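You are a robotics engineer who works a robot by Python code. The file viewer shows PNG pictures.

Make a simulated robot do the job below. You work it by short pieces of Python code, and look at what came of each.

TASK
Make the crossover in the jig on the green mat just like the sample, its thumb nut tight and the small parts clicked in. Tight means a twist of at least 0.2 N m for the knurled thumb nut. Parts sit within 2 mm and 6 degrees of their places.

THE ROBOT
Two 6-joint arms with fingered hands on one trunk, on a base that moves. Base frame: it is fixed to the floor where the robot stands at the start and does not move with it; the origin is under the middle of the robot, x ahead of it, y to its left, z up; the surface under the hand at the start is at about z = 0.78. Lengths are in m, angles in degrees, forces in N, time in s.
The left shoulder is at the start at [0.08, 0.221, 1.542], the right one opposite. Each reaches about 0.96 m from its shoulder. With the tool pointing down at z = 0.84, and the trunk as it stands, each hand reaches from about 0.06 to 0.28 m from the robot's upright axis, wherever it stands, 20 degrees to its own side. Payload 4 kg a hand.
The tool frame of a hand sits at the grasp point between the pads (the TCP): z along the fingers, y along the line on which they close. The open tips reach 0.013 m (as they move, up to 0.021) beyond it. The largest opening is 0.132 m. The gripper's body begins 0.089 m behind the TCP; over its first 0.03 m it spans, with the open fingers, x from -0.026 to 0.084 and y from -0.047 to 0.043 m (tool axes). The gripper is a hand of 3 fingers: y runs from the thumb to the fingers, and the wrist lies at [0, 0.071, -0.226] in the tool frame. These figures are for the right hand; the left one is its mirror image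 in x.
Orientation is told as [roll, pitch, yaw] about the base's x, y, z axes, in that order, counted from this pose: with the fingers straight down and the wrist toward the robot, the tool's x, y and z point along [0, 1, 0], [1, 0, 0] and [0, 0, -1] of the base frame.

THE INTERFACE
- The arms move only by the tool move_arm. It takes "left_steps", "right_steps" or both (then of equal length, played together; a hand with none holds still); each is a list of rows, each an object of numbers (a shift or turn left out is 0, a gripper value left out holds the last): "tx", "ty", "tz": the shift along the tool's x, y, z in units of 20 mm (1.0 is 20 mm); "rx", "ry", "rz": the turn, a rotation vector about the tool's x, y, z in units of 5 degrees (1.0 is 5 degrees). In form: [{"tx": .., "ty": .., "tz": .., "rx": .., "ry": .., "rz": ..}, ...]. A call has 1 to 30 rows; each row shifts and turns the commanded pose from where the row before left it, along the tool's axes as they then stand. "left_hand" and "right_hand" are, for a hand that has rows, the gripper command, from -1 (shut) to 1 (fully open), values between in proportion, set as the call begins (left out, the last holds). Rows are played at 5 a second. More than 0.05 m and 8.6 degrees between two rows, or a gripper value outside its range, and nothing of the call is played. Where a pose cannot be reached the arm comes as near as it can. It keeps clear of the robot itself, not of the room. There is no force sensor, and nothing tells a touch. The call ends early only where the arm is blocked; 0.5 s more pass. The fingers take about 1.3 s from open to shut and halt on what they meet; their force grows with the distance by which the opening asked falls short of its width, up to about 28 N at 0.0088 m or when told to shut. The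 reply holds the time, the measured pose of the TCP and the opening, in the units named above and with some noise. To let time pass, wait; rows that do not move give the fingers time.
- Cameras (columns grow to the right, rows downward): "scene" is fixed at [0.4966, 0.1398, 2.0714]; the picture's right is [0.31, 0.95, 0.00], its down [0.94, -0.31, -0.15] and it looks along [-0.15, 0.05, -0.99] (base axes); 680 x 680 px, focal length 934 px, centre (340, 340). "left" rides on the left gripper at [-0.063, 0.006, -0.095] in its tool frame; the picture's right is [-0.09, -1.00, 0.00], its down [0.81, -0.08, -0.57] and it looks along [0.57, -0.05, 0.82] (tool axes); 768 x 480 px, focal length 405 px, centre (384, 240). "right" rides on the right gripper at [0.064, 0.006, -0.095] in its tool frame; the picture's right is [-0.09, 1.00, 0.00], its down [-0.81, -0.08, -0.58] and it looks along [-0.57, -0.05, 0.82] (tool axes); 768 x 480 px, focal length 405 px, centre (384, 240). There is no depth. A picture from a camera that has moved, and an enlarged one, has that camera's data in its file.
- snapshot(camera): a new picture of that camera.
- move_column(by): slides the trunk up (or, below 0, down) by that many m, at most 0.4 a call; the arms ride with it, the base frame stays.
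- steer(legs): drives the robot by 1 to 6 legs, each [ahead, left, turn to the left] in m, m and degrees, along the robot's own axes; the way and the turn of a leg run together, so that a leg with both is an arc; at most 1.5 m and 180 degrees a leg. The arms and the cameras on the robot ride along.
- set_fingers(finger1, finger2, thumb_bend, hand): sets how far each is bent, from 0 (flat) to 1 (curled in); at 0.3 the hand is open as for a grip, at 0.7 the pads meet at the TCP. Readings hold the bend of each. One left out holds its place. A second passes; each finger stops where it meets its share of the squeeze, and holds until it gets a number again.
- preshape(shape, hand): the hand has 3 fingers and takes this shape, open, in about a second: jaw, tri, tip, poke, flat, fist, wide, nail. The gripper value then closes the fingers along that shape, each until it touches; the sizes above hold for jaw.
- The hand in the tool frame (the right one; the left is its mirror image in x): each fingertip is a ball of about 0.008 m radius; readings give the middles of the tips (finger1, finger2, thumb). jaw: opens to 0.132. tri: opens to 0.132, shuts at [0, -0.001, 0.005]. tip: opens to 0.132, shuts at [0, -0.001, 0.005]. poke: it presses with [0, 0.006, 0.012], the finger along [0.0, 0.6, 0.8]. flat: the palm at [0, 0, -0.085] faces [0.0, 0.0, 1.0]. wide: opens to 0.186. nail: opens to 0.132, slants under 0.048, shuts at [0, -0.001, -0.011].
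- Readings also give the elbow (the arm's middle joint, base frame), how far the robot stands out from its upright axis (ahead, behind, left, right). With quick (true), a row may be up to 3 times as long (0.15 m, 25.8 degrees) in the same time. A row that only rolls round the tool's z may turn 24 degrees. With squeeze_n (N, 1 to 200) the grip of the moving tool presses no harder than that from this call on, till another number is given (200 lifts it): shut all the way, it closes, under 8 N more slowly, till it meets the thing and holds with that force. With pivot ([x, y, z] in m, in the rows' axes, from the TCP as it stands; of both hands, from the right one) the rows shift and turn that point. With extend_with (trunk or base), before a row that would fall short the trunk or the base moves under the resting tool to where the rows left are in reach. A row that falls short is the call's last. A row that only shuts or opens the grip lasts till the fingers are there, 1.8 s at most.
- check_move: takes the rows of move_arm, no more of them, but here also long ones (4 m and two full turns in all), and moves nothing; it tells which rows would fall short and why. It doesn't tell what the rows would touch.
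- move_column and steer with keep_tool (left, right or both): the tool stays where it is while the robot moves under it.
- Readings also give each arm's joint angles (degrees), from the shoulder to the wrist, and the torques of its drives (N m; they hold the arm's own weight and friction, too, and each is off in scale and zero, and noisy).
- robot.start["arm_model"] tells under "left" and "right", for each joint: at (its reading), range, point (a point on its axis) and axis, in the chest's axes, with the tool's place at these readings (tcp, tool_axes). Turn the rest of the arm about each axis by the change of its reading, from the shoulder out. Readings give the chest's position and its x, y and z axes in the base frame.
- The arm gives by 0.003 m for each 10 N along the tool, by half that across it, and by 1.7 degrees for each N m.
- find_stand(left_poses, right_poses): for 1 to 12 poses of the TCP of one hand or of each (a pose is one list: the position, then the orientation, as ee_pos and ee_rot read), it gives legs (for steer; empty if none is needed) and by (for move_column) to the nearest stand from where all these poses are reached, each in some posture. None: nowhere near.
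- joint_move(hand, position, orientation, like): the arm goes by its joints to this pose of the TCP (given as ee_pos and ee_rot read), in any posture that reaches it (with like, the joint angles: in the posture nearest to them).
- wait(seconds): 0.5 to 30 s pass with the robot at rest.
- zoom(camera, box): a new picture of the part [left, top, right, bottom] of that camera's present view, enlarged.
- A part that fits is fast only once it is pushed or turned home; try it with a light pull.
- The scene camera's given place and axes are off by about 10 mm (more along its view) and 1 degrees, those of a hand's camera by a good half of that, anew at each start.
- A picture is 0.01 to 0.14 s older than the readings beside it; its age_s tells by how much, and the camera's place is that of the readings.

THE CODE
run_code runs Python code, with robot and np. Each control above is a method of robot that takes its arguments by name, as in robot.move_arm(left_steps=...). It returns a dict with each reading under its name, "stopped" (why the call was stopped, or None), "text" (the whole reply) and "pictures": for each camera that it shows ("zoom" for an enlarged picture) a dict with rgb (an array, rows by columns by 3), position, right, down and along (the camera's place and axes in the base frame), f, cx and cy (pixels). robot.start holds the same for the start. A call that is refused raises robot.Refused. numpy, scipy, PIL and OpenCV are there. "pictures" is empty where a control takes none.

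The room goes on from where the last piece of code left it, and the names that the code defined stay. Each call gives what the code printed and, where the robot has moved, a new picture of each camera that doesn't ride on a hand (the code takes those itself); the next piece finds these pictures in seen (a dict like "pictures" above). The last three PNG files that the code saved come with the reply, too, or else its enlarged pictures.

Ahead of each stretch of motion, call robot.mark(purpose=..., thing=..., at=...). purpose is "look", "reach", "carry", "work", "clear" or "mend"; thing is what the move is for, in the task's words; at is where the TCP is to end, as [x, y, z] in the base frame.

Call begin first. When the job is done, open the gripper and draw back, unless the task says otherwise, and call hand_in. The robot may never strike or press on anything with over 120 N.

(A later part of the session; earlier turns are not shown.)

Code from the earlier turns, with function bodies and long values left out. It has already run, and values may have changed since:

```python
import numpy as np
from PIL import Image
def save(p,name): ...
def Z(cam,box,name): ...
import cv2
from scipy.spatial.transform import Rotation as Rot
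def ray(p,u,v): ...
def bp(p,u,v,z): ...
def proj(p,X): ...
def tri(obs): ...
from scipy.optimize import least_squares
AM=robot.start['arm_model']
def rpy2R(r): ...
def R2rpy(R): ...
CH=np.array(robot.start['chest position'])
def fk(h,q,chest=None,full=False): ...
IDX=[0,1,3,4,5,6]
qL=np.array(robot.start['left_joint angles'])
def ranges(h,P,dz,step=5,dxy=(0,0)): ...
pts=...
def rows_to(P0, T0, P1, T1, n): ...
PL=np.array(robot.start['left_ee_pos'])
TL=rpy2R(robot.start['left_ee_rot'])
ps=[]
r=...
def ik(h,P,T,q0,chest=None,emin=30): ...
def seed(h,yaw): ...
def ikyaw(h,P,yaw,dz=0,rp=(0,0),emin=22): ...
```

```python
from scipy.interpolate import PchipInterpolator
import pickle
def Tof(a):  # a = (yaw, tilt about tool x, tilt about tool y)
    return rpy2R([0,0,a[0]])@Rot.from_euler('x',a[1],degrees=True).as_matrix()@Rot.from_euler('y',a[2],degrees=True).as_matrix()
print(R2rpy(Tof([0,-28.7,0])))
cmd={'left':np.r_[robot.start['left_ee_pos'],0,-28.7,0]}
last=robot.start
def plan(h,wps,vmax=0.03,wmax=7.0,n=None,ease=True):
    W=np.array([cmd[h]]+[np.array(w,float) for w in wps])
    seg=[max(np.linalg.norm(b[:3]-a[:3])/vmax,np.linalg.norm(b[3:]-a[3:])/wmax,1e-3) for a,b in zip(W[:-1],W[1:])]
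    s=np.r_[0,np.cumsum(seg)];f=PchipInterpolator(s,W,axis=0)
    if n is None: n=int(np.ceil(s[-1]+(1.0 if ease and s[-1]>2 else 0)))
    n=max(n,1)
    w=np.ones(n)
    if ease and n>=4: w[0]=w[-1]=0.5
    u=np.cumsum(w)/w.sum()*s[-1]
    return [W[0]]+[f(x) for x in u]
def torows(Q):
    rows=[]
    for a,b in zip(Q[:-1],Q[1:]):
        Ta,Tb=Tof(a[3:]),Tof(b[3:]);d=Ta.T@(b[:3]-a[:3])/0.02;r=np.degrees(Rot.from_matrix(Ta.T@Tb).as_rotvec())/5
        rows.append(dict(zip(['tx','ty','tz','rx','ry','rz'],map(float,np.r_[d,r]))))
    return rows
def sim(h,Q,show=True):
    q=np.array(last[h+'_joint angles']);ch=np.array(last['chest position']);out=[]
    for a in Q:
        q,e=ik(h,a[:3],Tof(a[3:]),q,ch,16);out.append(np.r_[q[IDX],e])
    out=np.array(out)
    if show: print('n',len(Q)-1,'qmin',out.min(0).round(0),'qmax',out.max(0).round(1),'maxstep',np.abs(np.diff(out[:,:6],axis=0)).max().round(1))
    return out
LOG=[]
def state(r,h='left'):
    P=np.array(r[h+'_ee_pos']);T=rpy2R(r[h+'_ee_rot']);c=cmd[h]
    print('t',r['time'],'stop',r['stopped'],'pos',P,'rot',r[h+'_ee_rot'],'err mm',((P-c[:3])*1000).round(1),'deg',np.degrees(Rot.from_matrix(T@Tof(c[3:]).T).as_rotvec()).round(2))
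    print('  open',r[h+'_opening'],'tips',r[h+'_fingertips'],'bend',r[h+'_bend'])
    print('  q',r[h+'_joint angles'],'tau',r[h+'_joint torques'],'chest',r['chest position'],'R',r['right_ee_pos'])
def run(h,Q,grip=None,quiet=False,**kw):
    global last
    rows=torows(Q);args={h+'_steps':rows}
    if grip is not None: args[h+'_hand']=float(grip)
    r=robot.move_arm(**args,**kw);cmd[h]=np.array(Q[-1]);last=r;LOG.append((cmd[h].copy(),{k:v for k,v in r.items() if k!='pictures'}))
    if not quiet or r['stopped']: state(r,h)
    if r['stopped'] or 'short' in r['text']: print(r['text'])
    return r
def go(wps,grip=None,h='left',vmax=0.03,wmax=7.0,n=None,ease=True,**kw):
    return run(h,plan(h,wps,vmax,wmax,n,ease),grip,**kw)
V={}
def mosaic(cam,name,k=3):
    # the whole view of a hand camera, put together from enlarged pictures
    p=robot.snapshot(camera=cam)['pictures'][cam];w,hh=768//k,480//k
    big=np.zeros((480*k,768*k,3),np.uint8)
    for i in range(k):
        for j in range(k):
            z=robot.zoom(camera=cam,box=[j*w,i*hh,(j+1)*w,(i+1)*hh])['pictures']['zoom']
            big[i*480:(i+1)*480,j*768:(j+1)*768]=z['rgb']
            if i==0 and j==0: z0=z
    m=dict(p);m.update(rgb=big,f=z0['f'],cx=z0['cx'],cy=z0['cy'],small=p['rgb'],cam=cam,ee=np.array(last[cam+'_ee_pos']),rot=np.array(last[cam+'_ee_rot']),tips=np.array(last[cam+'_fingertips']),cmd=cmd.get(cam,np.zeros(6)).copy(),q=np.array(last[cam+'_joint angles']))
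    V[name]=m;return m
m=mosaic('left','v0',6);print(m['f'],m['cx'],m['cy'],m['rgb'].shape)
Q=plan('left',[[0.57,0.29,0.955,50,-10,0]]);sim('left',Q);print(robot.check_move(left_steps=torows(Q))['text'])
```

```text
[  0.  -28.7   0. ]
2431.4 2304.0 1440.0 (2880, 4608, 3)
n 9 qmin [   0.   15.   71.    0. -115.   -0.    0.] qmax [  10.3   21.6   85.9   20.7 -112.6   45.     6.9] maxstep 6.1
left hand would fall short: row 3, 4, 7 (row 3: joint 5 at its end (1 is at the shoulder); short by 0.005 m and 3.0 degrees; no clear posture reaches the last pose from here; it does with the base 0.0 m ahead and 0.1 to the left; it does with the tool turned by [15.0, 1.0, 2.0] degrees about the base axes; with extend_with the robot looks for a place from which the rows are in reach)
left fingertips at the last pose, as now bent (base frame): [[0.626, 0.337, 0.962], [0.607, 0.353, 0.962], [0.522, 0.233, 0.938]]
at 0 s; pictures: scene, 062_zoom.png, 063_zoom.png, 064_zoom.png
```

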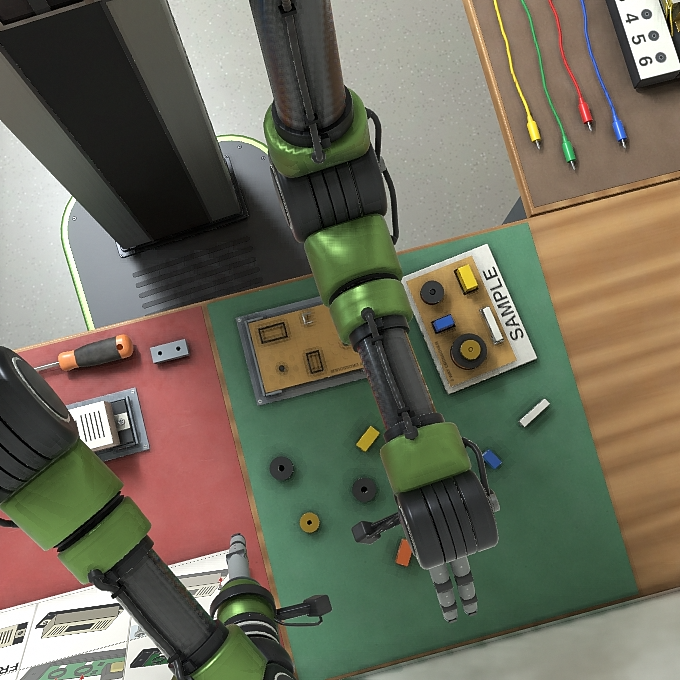

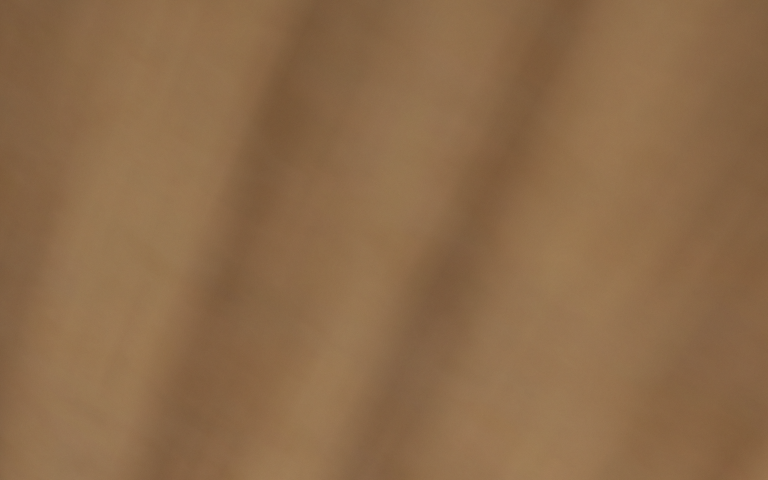

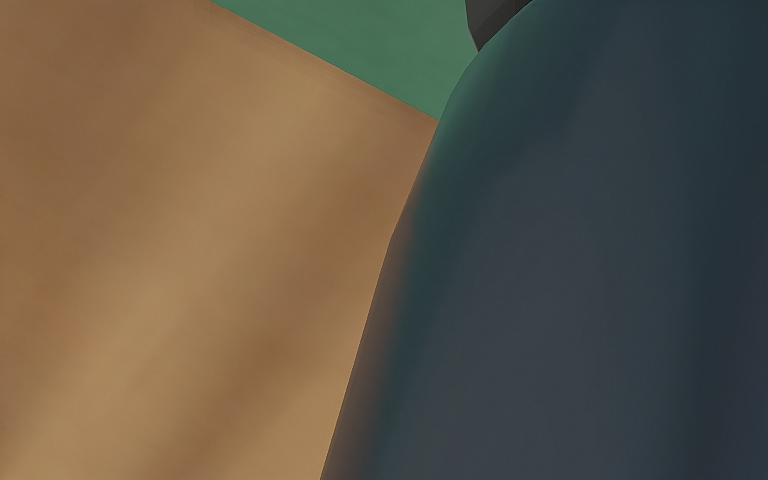

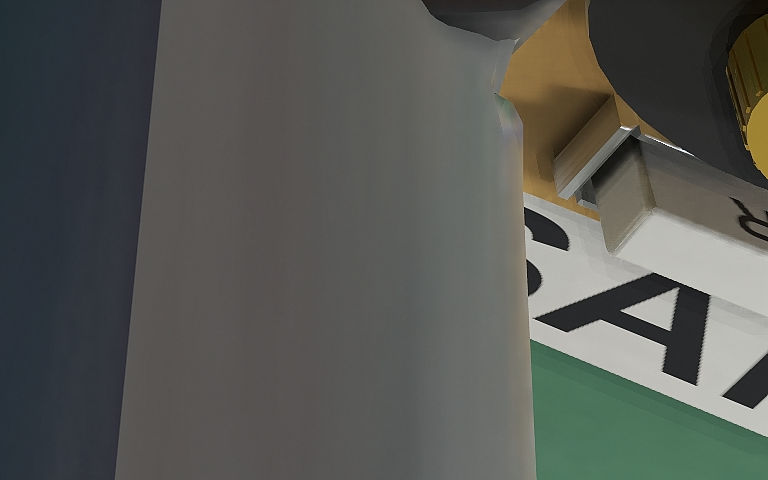

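```python
Q=plan('left',[[0.57,0.305,0.925,62,-15,0]]);o=sim('left',Q);c=robot.check_move(left_steps=torows(Q))['text'];print(c)
if 'every row' in c:
    robot.mark(purpose='reach',thing='blue capacitor',at=[0.535,0.347,0.80])
    r=run('left',Q,grip=0.4);print(r['text'])
    m=mosaic('left','v1',6);Image.fromarray(m['rgb']).resize((1536,960),Image.LANCZOS).save('a.png')
```

```text
n 11 qmin [   0.   15.   70.    0. -113.   -0.    0.] qmax [  10.6   19.5   85.9   20.  -104.6   53.8    0. ] maxstep 6.1
every row is in reach
left fingertips at the last pose, as now bent (base frame): [[0.614, 0.362, 0.939], [0.593, 0.374, 0.939], [0.536, 0.241, 0.901]]
t 3.5 stop None pos [0.5708 0.303  0.923 ] rot [0.0, -14.8, 62.1] err mm [ 0.8 -2.  -2. ] deg [-0.18  0.09  0.1 ]
  open 0.0932 tips [[-0.012, 0.0542, 0.0047], [0.0117, 0.0542, 0.0048], [-0.0007, -0.0547, 0.004]] bend [0.42, 0.42, 0.42]
  q [10.5, 18.9, 0.0, 71.2, 20.2, -105.3, 54.2] tau [0.39, 14.58, -0.3, 5.72, 0.16, -0.43, -0.13] chest [0.0047, 0.0011, 1.5433] R [0.6029, 0.0086, 0.9875]
time: 3.5
left_ee_pos: [0.5708, 0.303, 0.923]
left_ee_rot: [0.0, -14.8, 62.1]
left_opening: 0.0932
left_shape: jaw
left_bend: [0.42, 0.42, 0.42]
left_fingertips: [[-0.012, 0.0542, 0.0047], [0.0117, 0.0542, 0.0048], [-0.0007, -0.0547, 0.004]]
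left_joint angles: [10.5, 18.9, 0.0, 71.2, 20.2, -105.3, 54.2]
left_joint torques: [0.39, 14.58, -0.3, 5.72, 0.16, -0.43, -0.13]
left_elbow: [0.2329, 0.2486, 1.1993]
right_ee_pos: [0.6029, 0.0086, 0.9875]
right_ee_rot: [-0.1, 0.0, -0.1]
right_opening: 0.1321
right_shape: jaw
right_bend: [0.3, 0.3, 0.3]
right_fingertips: [[0.0118, 0.0736, 0.0041], [-0.0122, 0.0741, 0.0049], [0.0002, -0.0748, 0.0038]]
right_joint angles: [-21.2, 48.0, 0.0, 30.5, 14.9, -115.8, 23.2]
right_joint torques: [-0.45, 16.96, 0.43, 3.67, 0.01, -0.62, -0.25]
right_elbow: [0.3667, -0.1109, 1.3166]
left joints allow a turn about the tool's z of: [30.0, -110.0]
trunk travel left (down, up): [-0.795, 0.045]
robot x, y, heading: [0.0003, -0.0014, -0.0]
stands out: [0.737, 0.29, 0.372, 0.312]
chest position: [0.0047, 0.0011, 1.5433]
chest axes: [[1.0, 0.0, -0.0032], [0.0, 1.0, -0.0009], [0.0032, 0.0009, 1.0]]
at 4 s; pictures: scene, a.png
```

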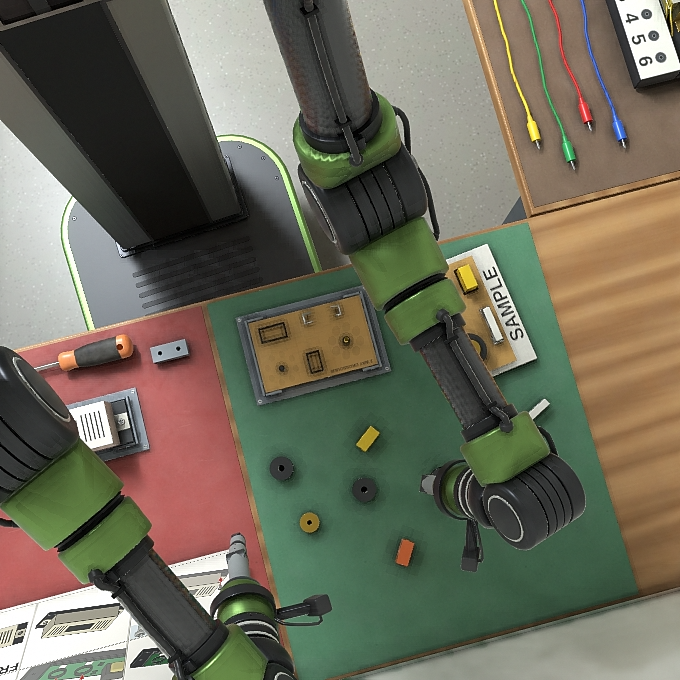

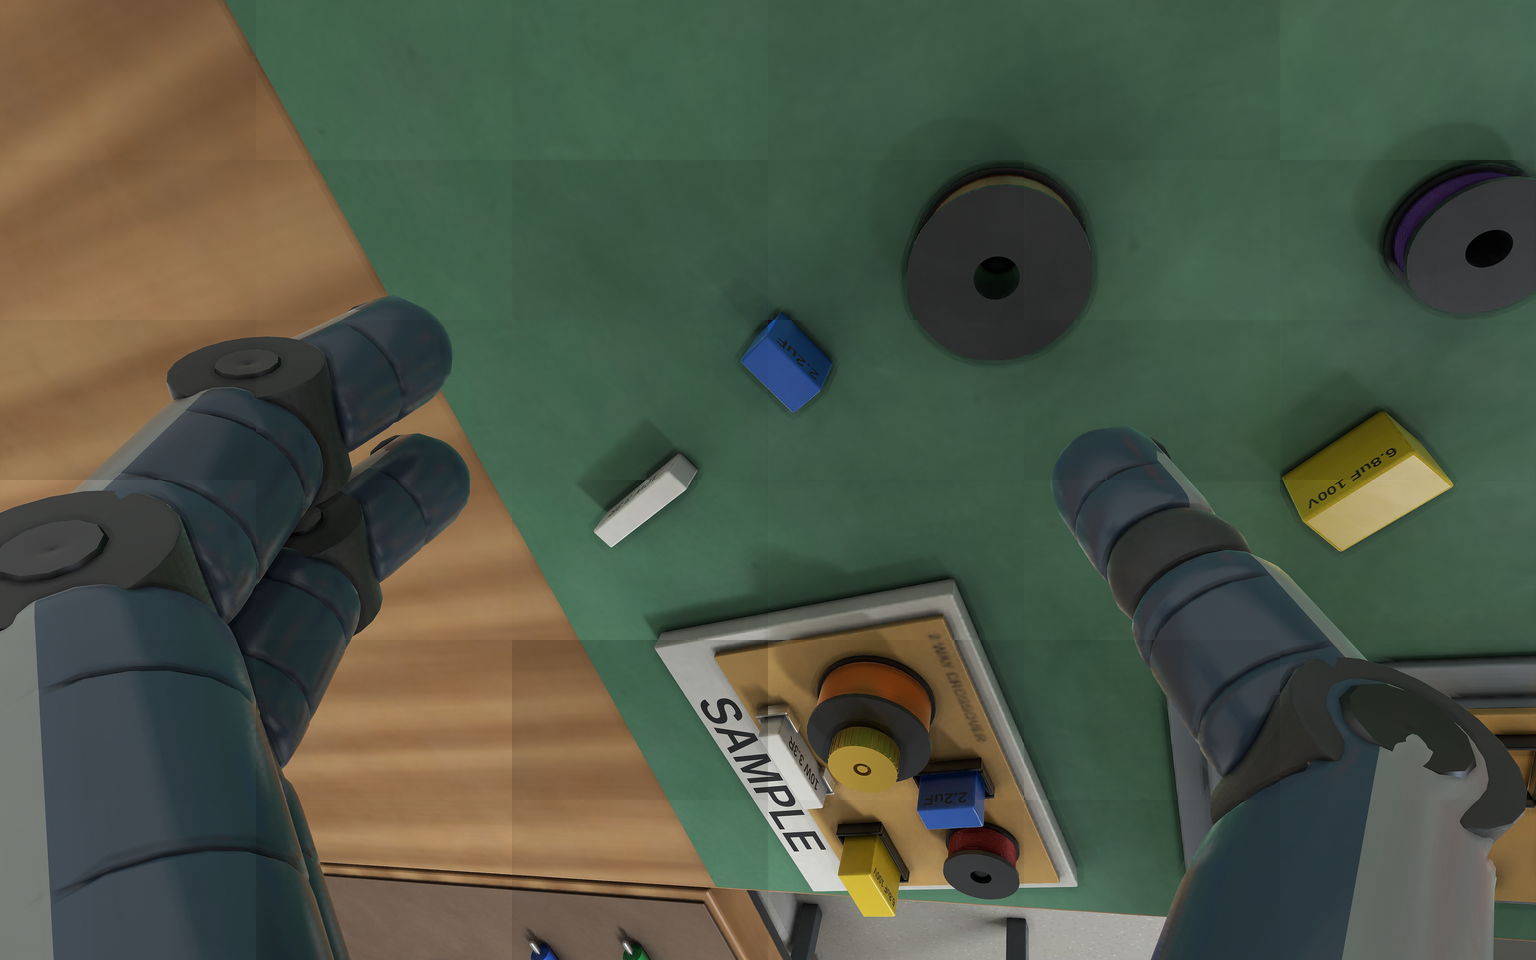

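```python
def smosaic(box,name,k=6):
    w=680/k
    nx=int(np.ceil((box[2]-box[0])/w));ny=int(np.ceil((box[3]-box[1])/w))
    w=113; big=np.zeros((680*ny,680*nx,3),np.uint8)
    for i in range(ny):
        for j in range(nx):
            z=robot.zoom(camera='scene',box=[box[0]+j*w,box[1]+i*w,box[0]+(j+1)*w,box[1]+(i+1)*w])['pictures']['zoom']
            big[i*680:(i+1)*680,j*680:(j+1)*680]=z['rgb']
            if i==0 and j==0: z0=z
    m=dict(z0);m.update(rgb=big,cam='scene');V[name]=m;return m
def crop(m,box,name,s=1,grid=50,pts=None,gain=1.0):
    im=Image.fromarray(np.clip(m['rgb']*float(gain),0,255).astype(np.uint8)).crop(tuple(int(b) for b in box));im=im.resize((int(im.width*s),int(im.height*s)),Image.LANCZOS)
    a=np.array(im);x0,y0=int(box[0]),int(box[1])
    if grid:
        for x in range((x0//grid+1)*grid,int(box[2]),grid):
            X=int((x-x0)*s);cv2.line(a,(X,0),(X,8),(255,255,0),1);cv2.putText(a,str(x),(X-15,20),0,0.35,(255,255,0),1)
        for y in range((y0//grid+1)*grid,int(box[3]),grid):
            Y=int((y-y0)*s);cv2.line(a,(0,Y),(8,Y),(255,255,0),1);cv2.putText(a,str(y),(10,Y+4),0,0.35,(255,255,0),1)
    if pts is not None:
        for u,v in pts: cv2.circle(a,(int(round(((u-x0)*s-.5)*8)),int(round(((v-y0)*s-.5)*8))),12,(255,0,255),-1,cv2.LINE_AA,3)
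    Image.fromarray(a).save(name)
s1=smosaic([230,275,456,614],'s1')
crop(s1,[0,0,1050,850],'a.png',1.3)
crop(V['v1'],[1900,1650,3350,2800],'b.png',1,100,gain=1.4)
crop(V['v1'],[1700,450,3400,1700],'c.png',0.9,100,gain=1.5)
```

```text
at 4 s; pictures: a.png, b.png, c.png
```

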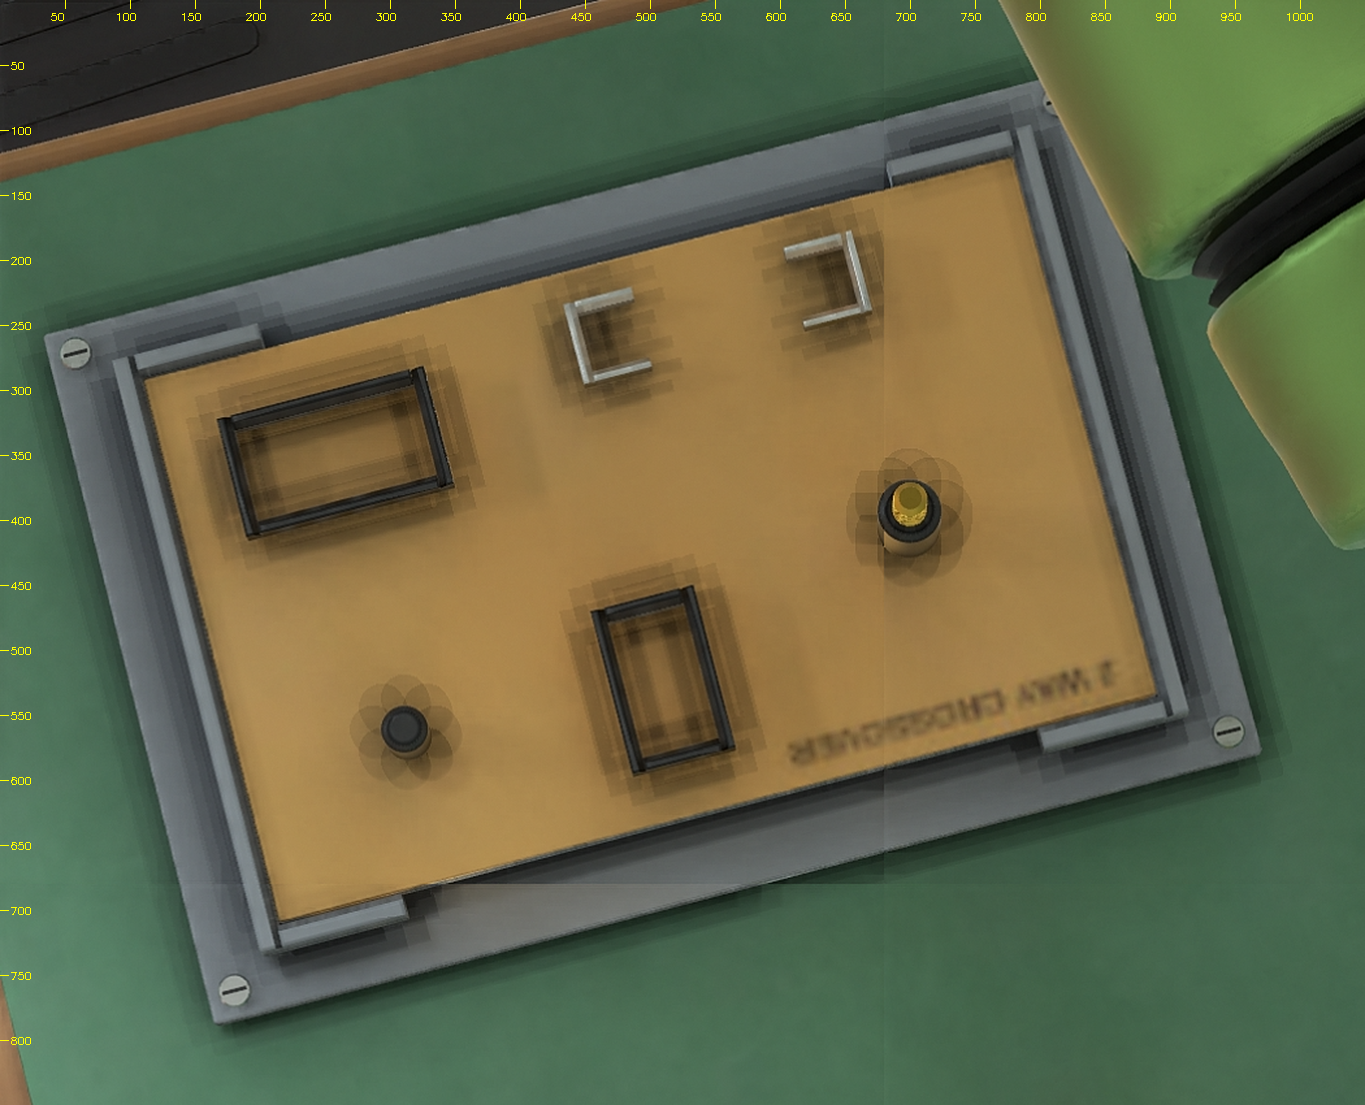

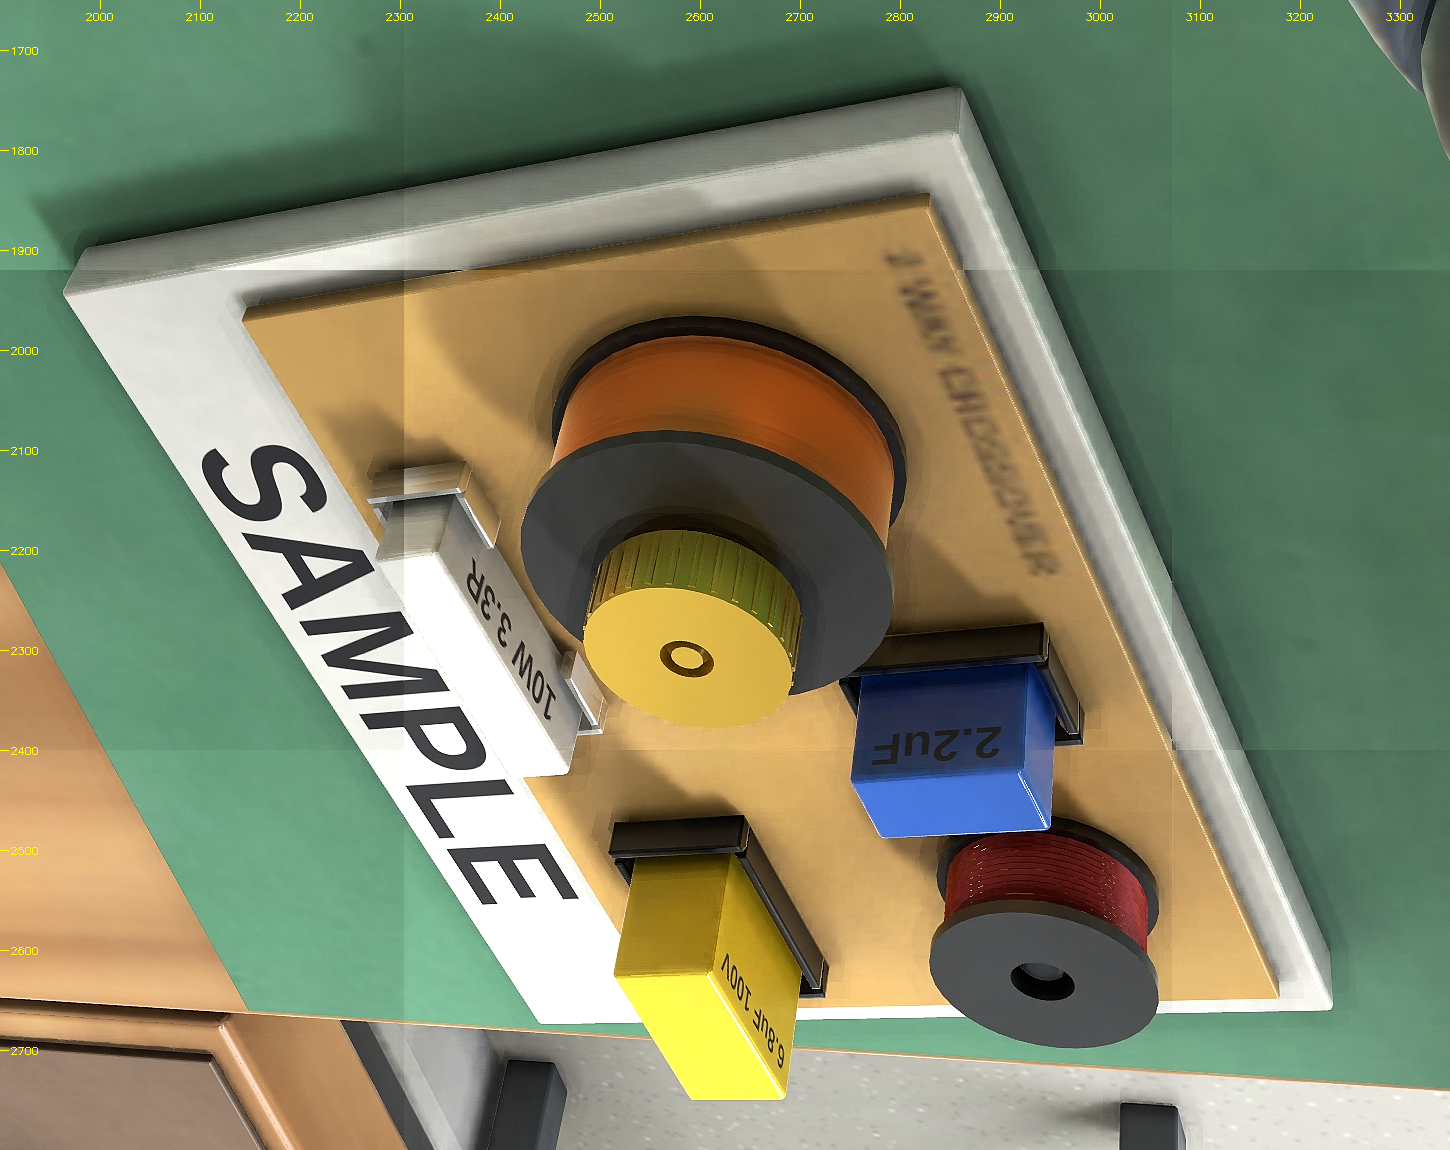

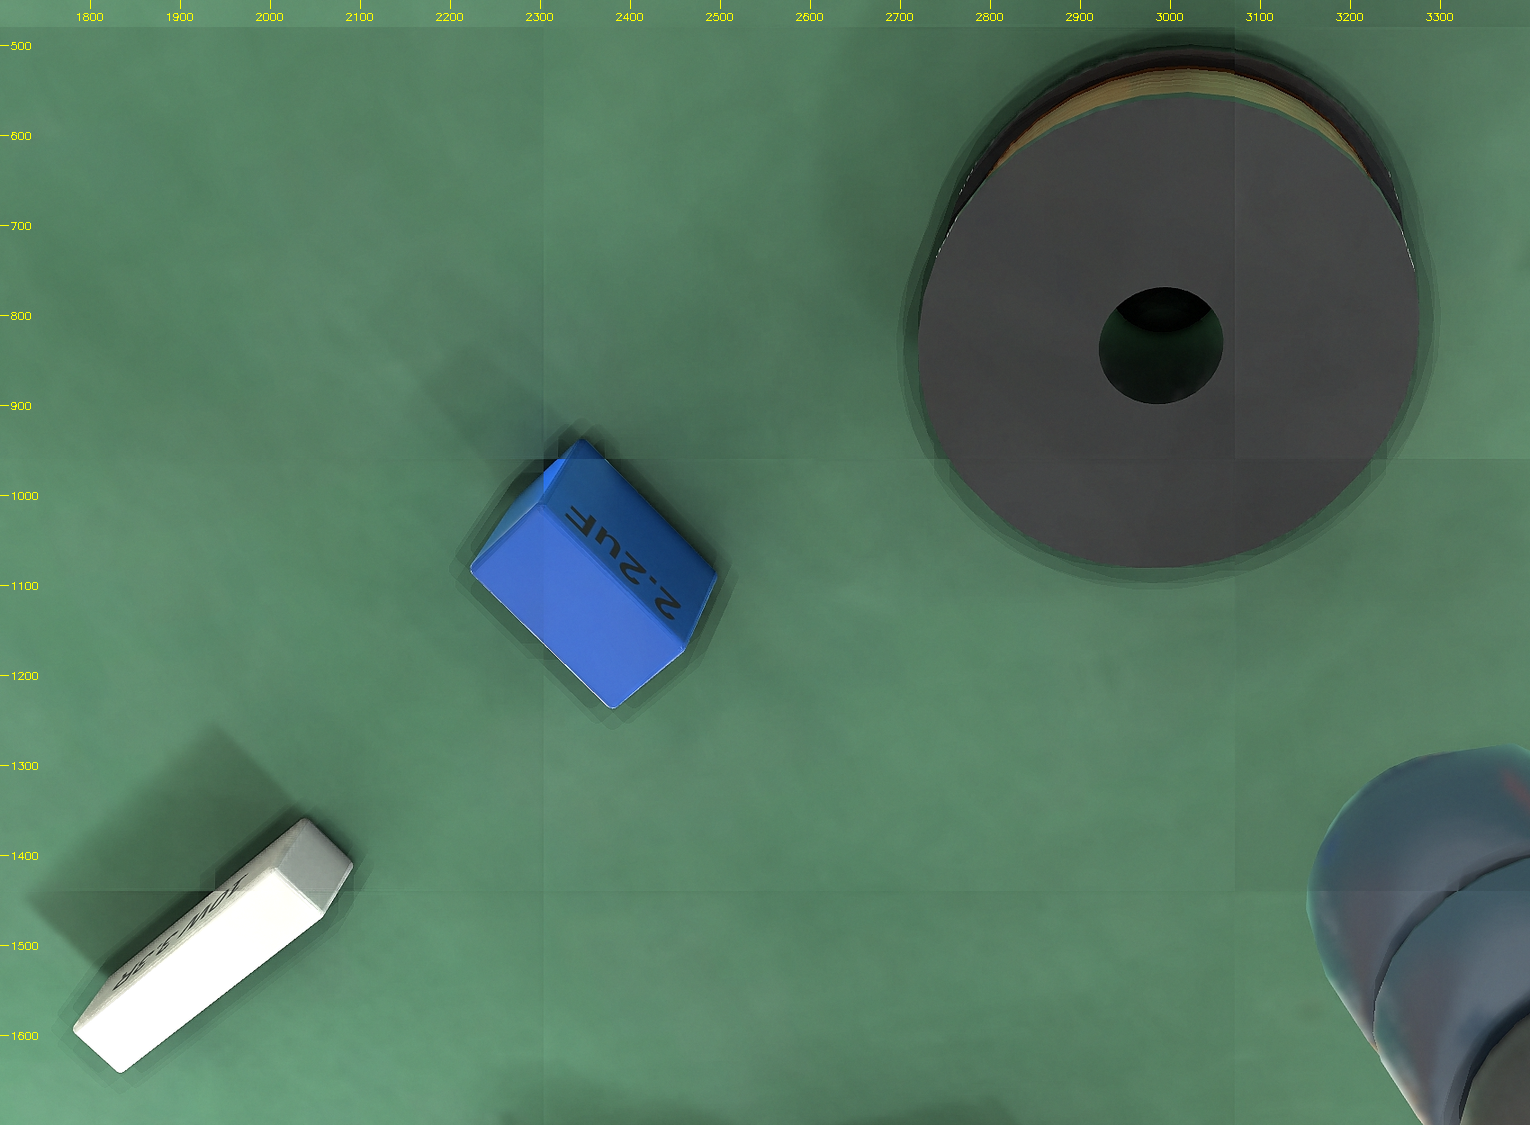

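```python
c=[bp(V['v1'],u,v,0.80) for u,v in [(2300,1009),(2461,1172),(2381,1238),(2222,1081)]]
print(np.array(c),np.mean(c,0),np.degrees(np.arctan2(*(c[0]-c[1]+c[3]-c[2])[1::-1])))
print(tri([(left0,564,287),(V['v1'],2341,1125)]))
print(tri([(left0,585,203.5),(V['v1'],2990,834)]))
Q=plan('left',[[0.537,0.349,0.86,108,0,0]]);o=sim('left',Q);c=robot.check_move(left_steps=torows(Q))['text'];print(c)
if 'every row' in c:
    r=run('left',Q,grip=0.0)
    m=mosaic('left','v2',6);Image.fromarray(m['rgb']).resize((1536,960),Image.LANCZOS).save('a.png')
```

```text
[[0.5473 0.3489 0.8   ]
 [0.5261 0.3394 0.8   ]
 [0.5211 0.3503 0.8   ]
 [0.5423 0.3599 0.8   ]] [0.5342 0.3496 0.8   ] 24.2813111445348
(array([0.5407, 0.3426, 0.8134]), [array([0.8, 2.3]), array([  8.1, -15.5])])
(array([0.5491, 0.2794, 0.8075]), [array([1.6, 2.8]), array([ 10.2, -23. ])])
n 8 qmin [  11.   18.   59.   20. -105.   54.    0.] qmax [ 24.2  20.   69.6  39.9 -84.1  77.    0. ] maxstep 4.2
every row is in reach
left fingertips at the last pose, as now bent (base frame): [[0.531, 0.403, 0.855], [0.508, 0.395, 0.855], [0.553, 0.295, 0.856]]
t 5.6 stop None pos [0.5355 0.3488 0.8602] rot [0.0, 0.2, 108.1] err mm [-1.5 -0.2  0.2] deg [-0.19 -0.06  0.1 ]
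  open 0.0658 tips [[-0.0124, 0.0409, 0.0058], [0.0119, 0.0401, 0.0044], [-0.0002, -0.0415, 0.0035]] bend [0.5, 0.5, 0.5]
  q [24.2, 16.9, 0.0, 61.3, 40.0, -84.9, 77.7] tau [0.85, 13.87, -0.45, 4.96, 0.51, -0.2, -0.15] chest [0.0048, 0.0015, 1.5412] R [0.6027, 0.0088, 0.9876]
at 6 s; pictures: scene, a.png
```

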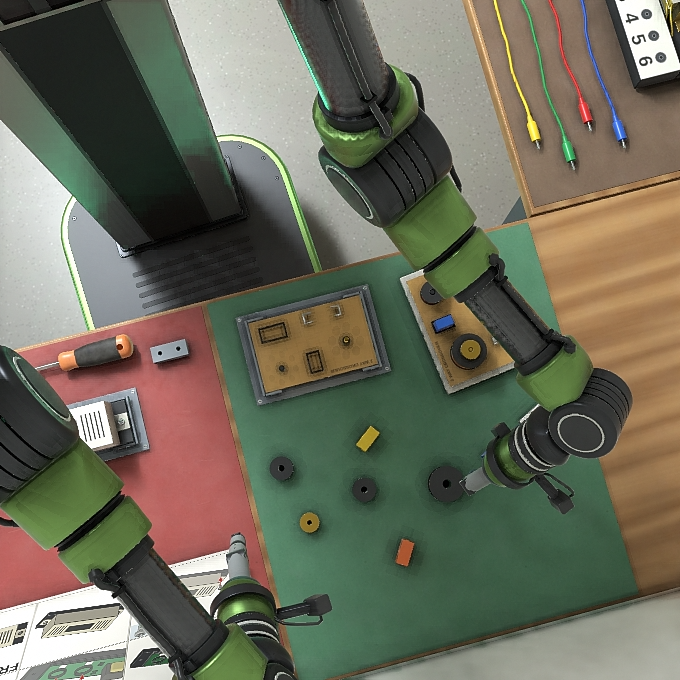

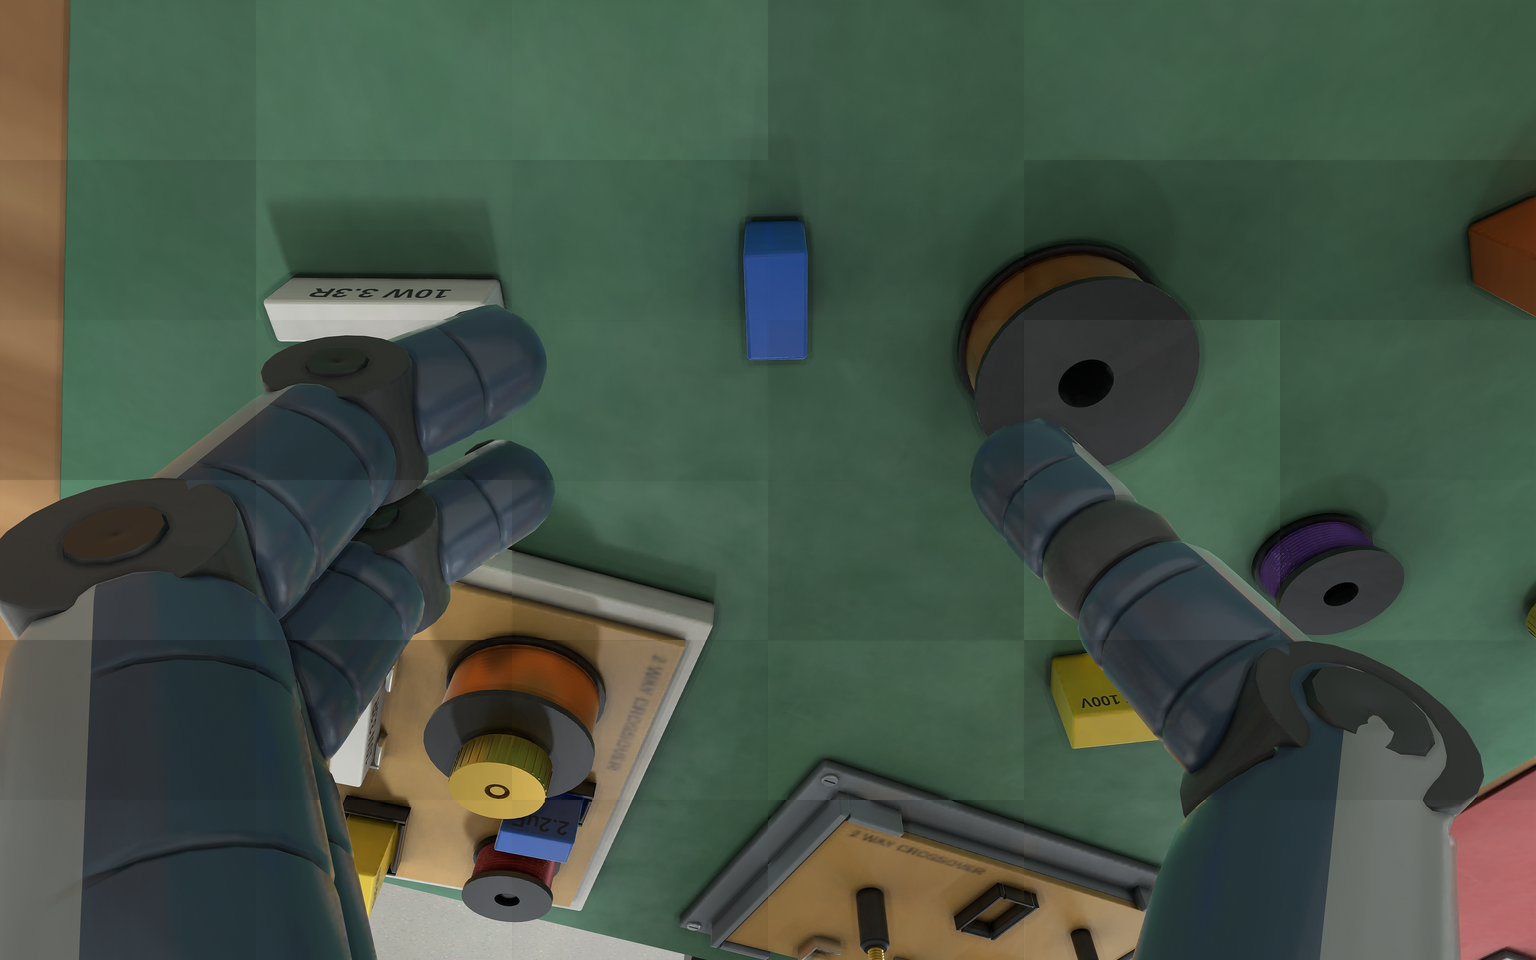

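```python
s2=smosaic([230,275,456,614],'s2')
s3=smosaic([395,235,621,574],'s3')
def sheet(items,name,size=380,cols=4,gain=1.5):
    # items: (view,u,v,half) ; tiles with ticks
    rows=int(np.ceil(len(items)/cols));out=np.zeros((rows*size,cols*size,3),np.uint8)
    for k,it in enumerate(items):
        vn,u,v,hf=it[:4];m=V[vn];x0,y0=int(u-hf),int(v-hf);s=size/(2*hf)
        im=Image.fromarray(m['rgb']).crop((x0,y0,x0+2*hf,y0+2*hf)).resize((size,size),Image.LANCZOS)
        a=np.clip(np.array(im)*gain,0,255).astype(np.uint8)
        cv2.putText(a,f'{vn} o=({x0},{y0}) s={s:.2f}',(4,14),0,0.45,(255,255,0),1)
        if len(it)>4:
            for pu,pv in it[4]: cv2.circle(a,(int(round(((pu-x0)*s-.5)*8)),int(round(((pv-y0)*s-.5)*8))),12,(255,0,255),-1,cv2.LINE_AA,3)
        out[k//cols*size:(k//cols+1)*size,k%cols*size:(k%cols+1)*size]=a
    Image.fromarray(out).save(name)
def ell(vn,u,v,r,sign=+1,n=90,w=None,ang=None,ch=None):
    # edge points round a guess (u,v,r) -> ellipse; sign=+1: brighter outside
    m=V[vn];img=m['rgb'].astype(np.float32);g=img.mean(2) if ch is None else img@np.array(ch,np.float32)
    from scipy.ndimage import map_coordinates,gaussian_filter1d
    e=((u,v),(2*r,2*r),0) if np.isscalar(r) else ((u,v),(2*r[0],2*r[1]),r[2])
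    for it,ww in enumerate([w or max(6,np.mean(e[1])*0.18),6,3]):
        (cu,cv),(a,b),th=e;th=np.radians(th);P=[]
        for t in np.linspace(0,2*np.pi,n,endpoint=False):
            Rm=np.array([[np.cos(th),-np.sin(th)],[np.sin(th),np.cos(th)]])
            p=np.array([cu,cv])+Rm@[a/2*np.cos(t),b/2*np.sin(t)];nn=Rm@[np.cos(t)/a,np.sin(t)/b];nn/=np.linalg.norm(nn)
            s=np.arange(-ww,ww,.25);q=p+s[:,None]*nn
            val=map_coordinates(g,[q[:,1]-.5,q[:,0]-.5],order=1);d=gaussian_filter1d(val,3,order=1)*sign
            P.append(q[np.argmax(d)])
        P=np.array(P,np.float32);keep=np.ones(n,bool)
        for _ in range(4):
            e=cv2.fitEllipse(P[keep]);(cu,cv),(a,b),th=e;th=np.radians(th)
            d=(P-[cu,cv])@np.array([[np.cos(th),-np.sin(th)],[np.sin(th),np.cos(th)]]);res=(np.hypot(d[:,0]/a*2,d[:,1]/b*2)-1)*(a+b)/4
            keep=np.abs(res)<max(0.7,2.0*np.median(np.abs(res)))
    return np.array(e[0]),np.round(e[1],1),round(float(np.abs(res[keep]).mean()),2),int(keep.sum()),P[keep]
E={}
E['large']={'v0':ell('v0',581*6,203.5*6,(58,48,0)),'v1':ell('v1',2990,834,67),'v2':ell('v2',3257,1149,(85,68,-25)),'s2':ell('s2',(446-230)*680/113,(483.5-275)*680/113,25)}
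E['purple']={'v0':ell('v0',719*6,32.5*6,(72,50,-35)),'v1':ell('v1',1489*3,248*3,(75,53,-25)),'v2':ell('v2',1340.5*3,594*3,(55,33,-15)),'s2':ell('s2',(364-230)*680/113,(489.5-275)*680/113,19)}
it=[]
for n in E:
    for vn,e in E[n].items(): print(n,vn,e[:4]);it.append((vn,e[0][0],e[0][1],95,e[4]))
sheet(it,'a.png',gain=2.5)
sheet([('v0',564*6,280*6,190),('v1',2360,1090,190),('v2',2328,870,250),('s2',1000,300,190),('v0',581*6,363*6,190),('v1',1935,1500,190),('v2',950,930,190),('v2',1400,930,190)],'b.png',size=380,gain=1.2)
```

```text
large v0 (array([3484.7183, 1224.1497]), array([ 97.9, 117.7]), 0.09, 90)
large v1 (array([2990.1008,  834.166 ]), array([128.3, 140. ]), 0.11, 90)
large v2 (array([3258.1409, 1150.3916]), array([133.6, 175.1]), 0.12, 90)
large s2 (array([1299.9954, 1256.7328]), array([41.4, 50.3]), 0.27, 89)
purple v0 (array([4313.5322,  196.558 ]), array([104.5, 147.2]), 0.12, 90)
purple v1 (array([4467.4644,  746.1136]), array([101.1, 152. ]), 0.1, 90)
purple v2 (array([4023.1057, 1782.5549]), array([ 62.9, 110.5]), 0.1, 90)
purple s2 (array([ 807.7709, 1292.2262]), array([39.2, 39.9]), 0.14, 85)
at 6 s; pictures: a.png, b.png
```

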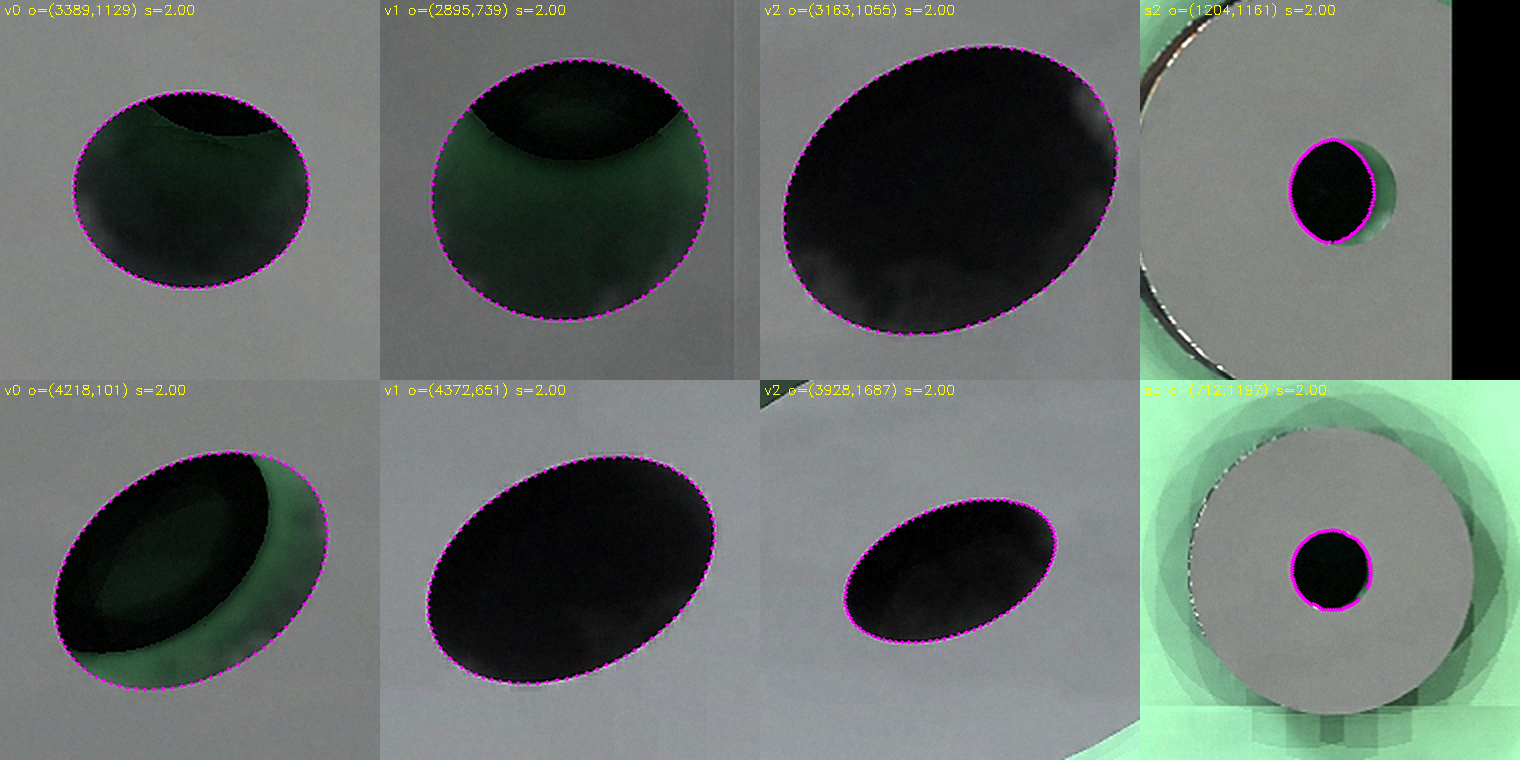

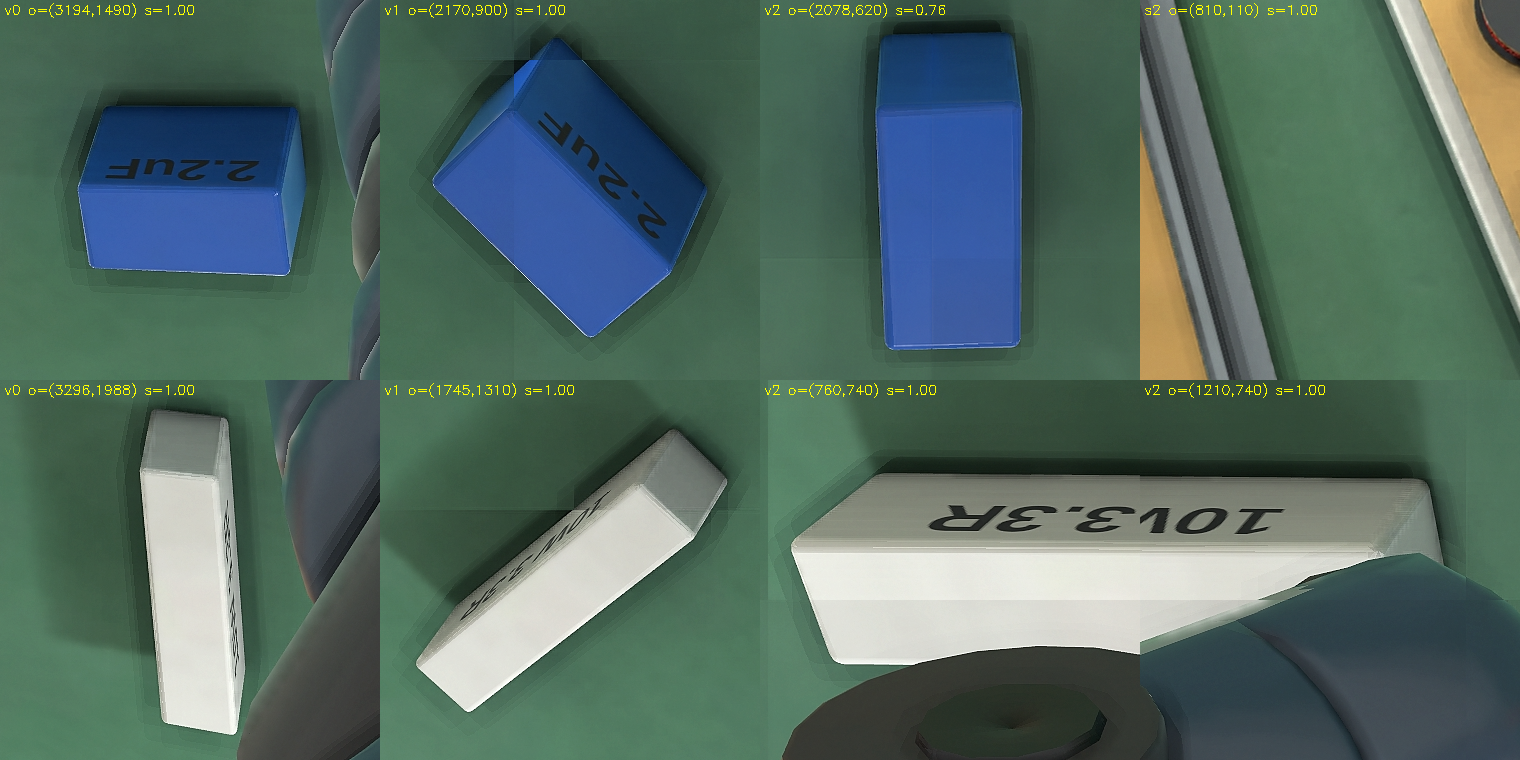

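```python
crop(V['v2'],[1200,1700,2300,2800],'a.png',1.3,100,gain=1.5)
crop(V['v2'],[2000,2230,3500,2880],'b.png',1.0,100,gain=1.8)
crop(V['s3'],[0,150,900,1000],'c.png',1.5,100)
```

```text
at 6 s; pictures: a.png, b.png, c.png
```

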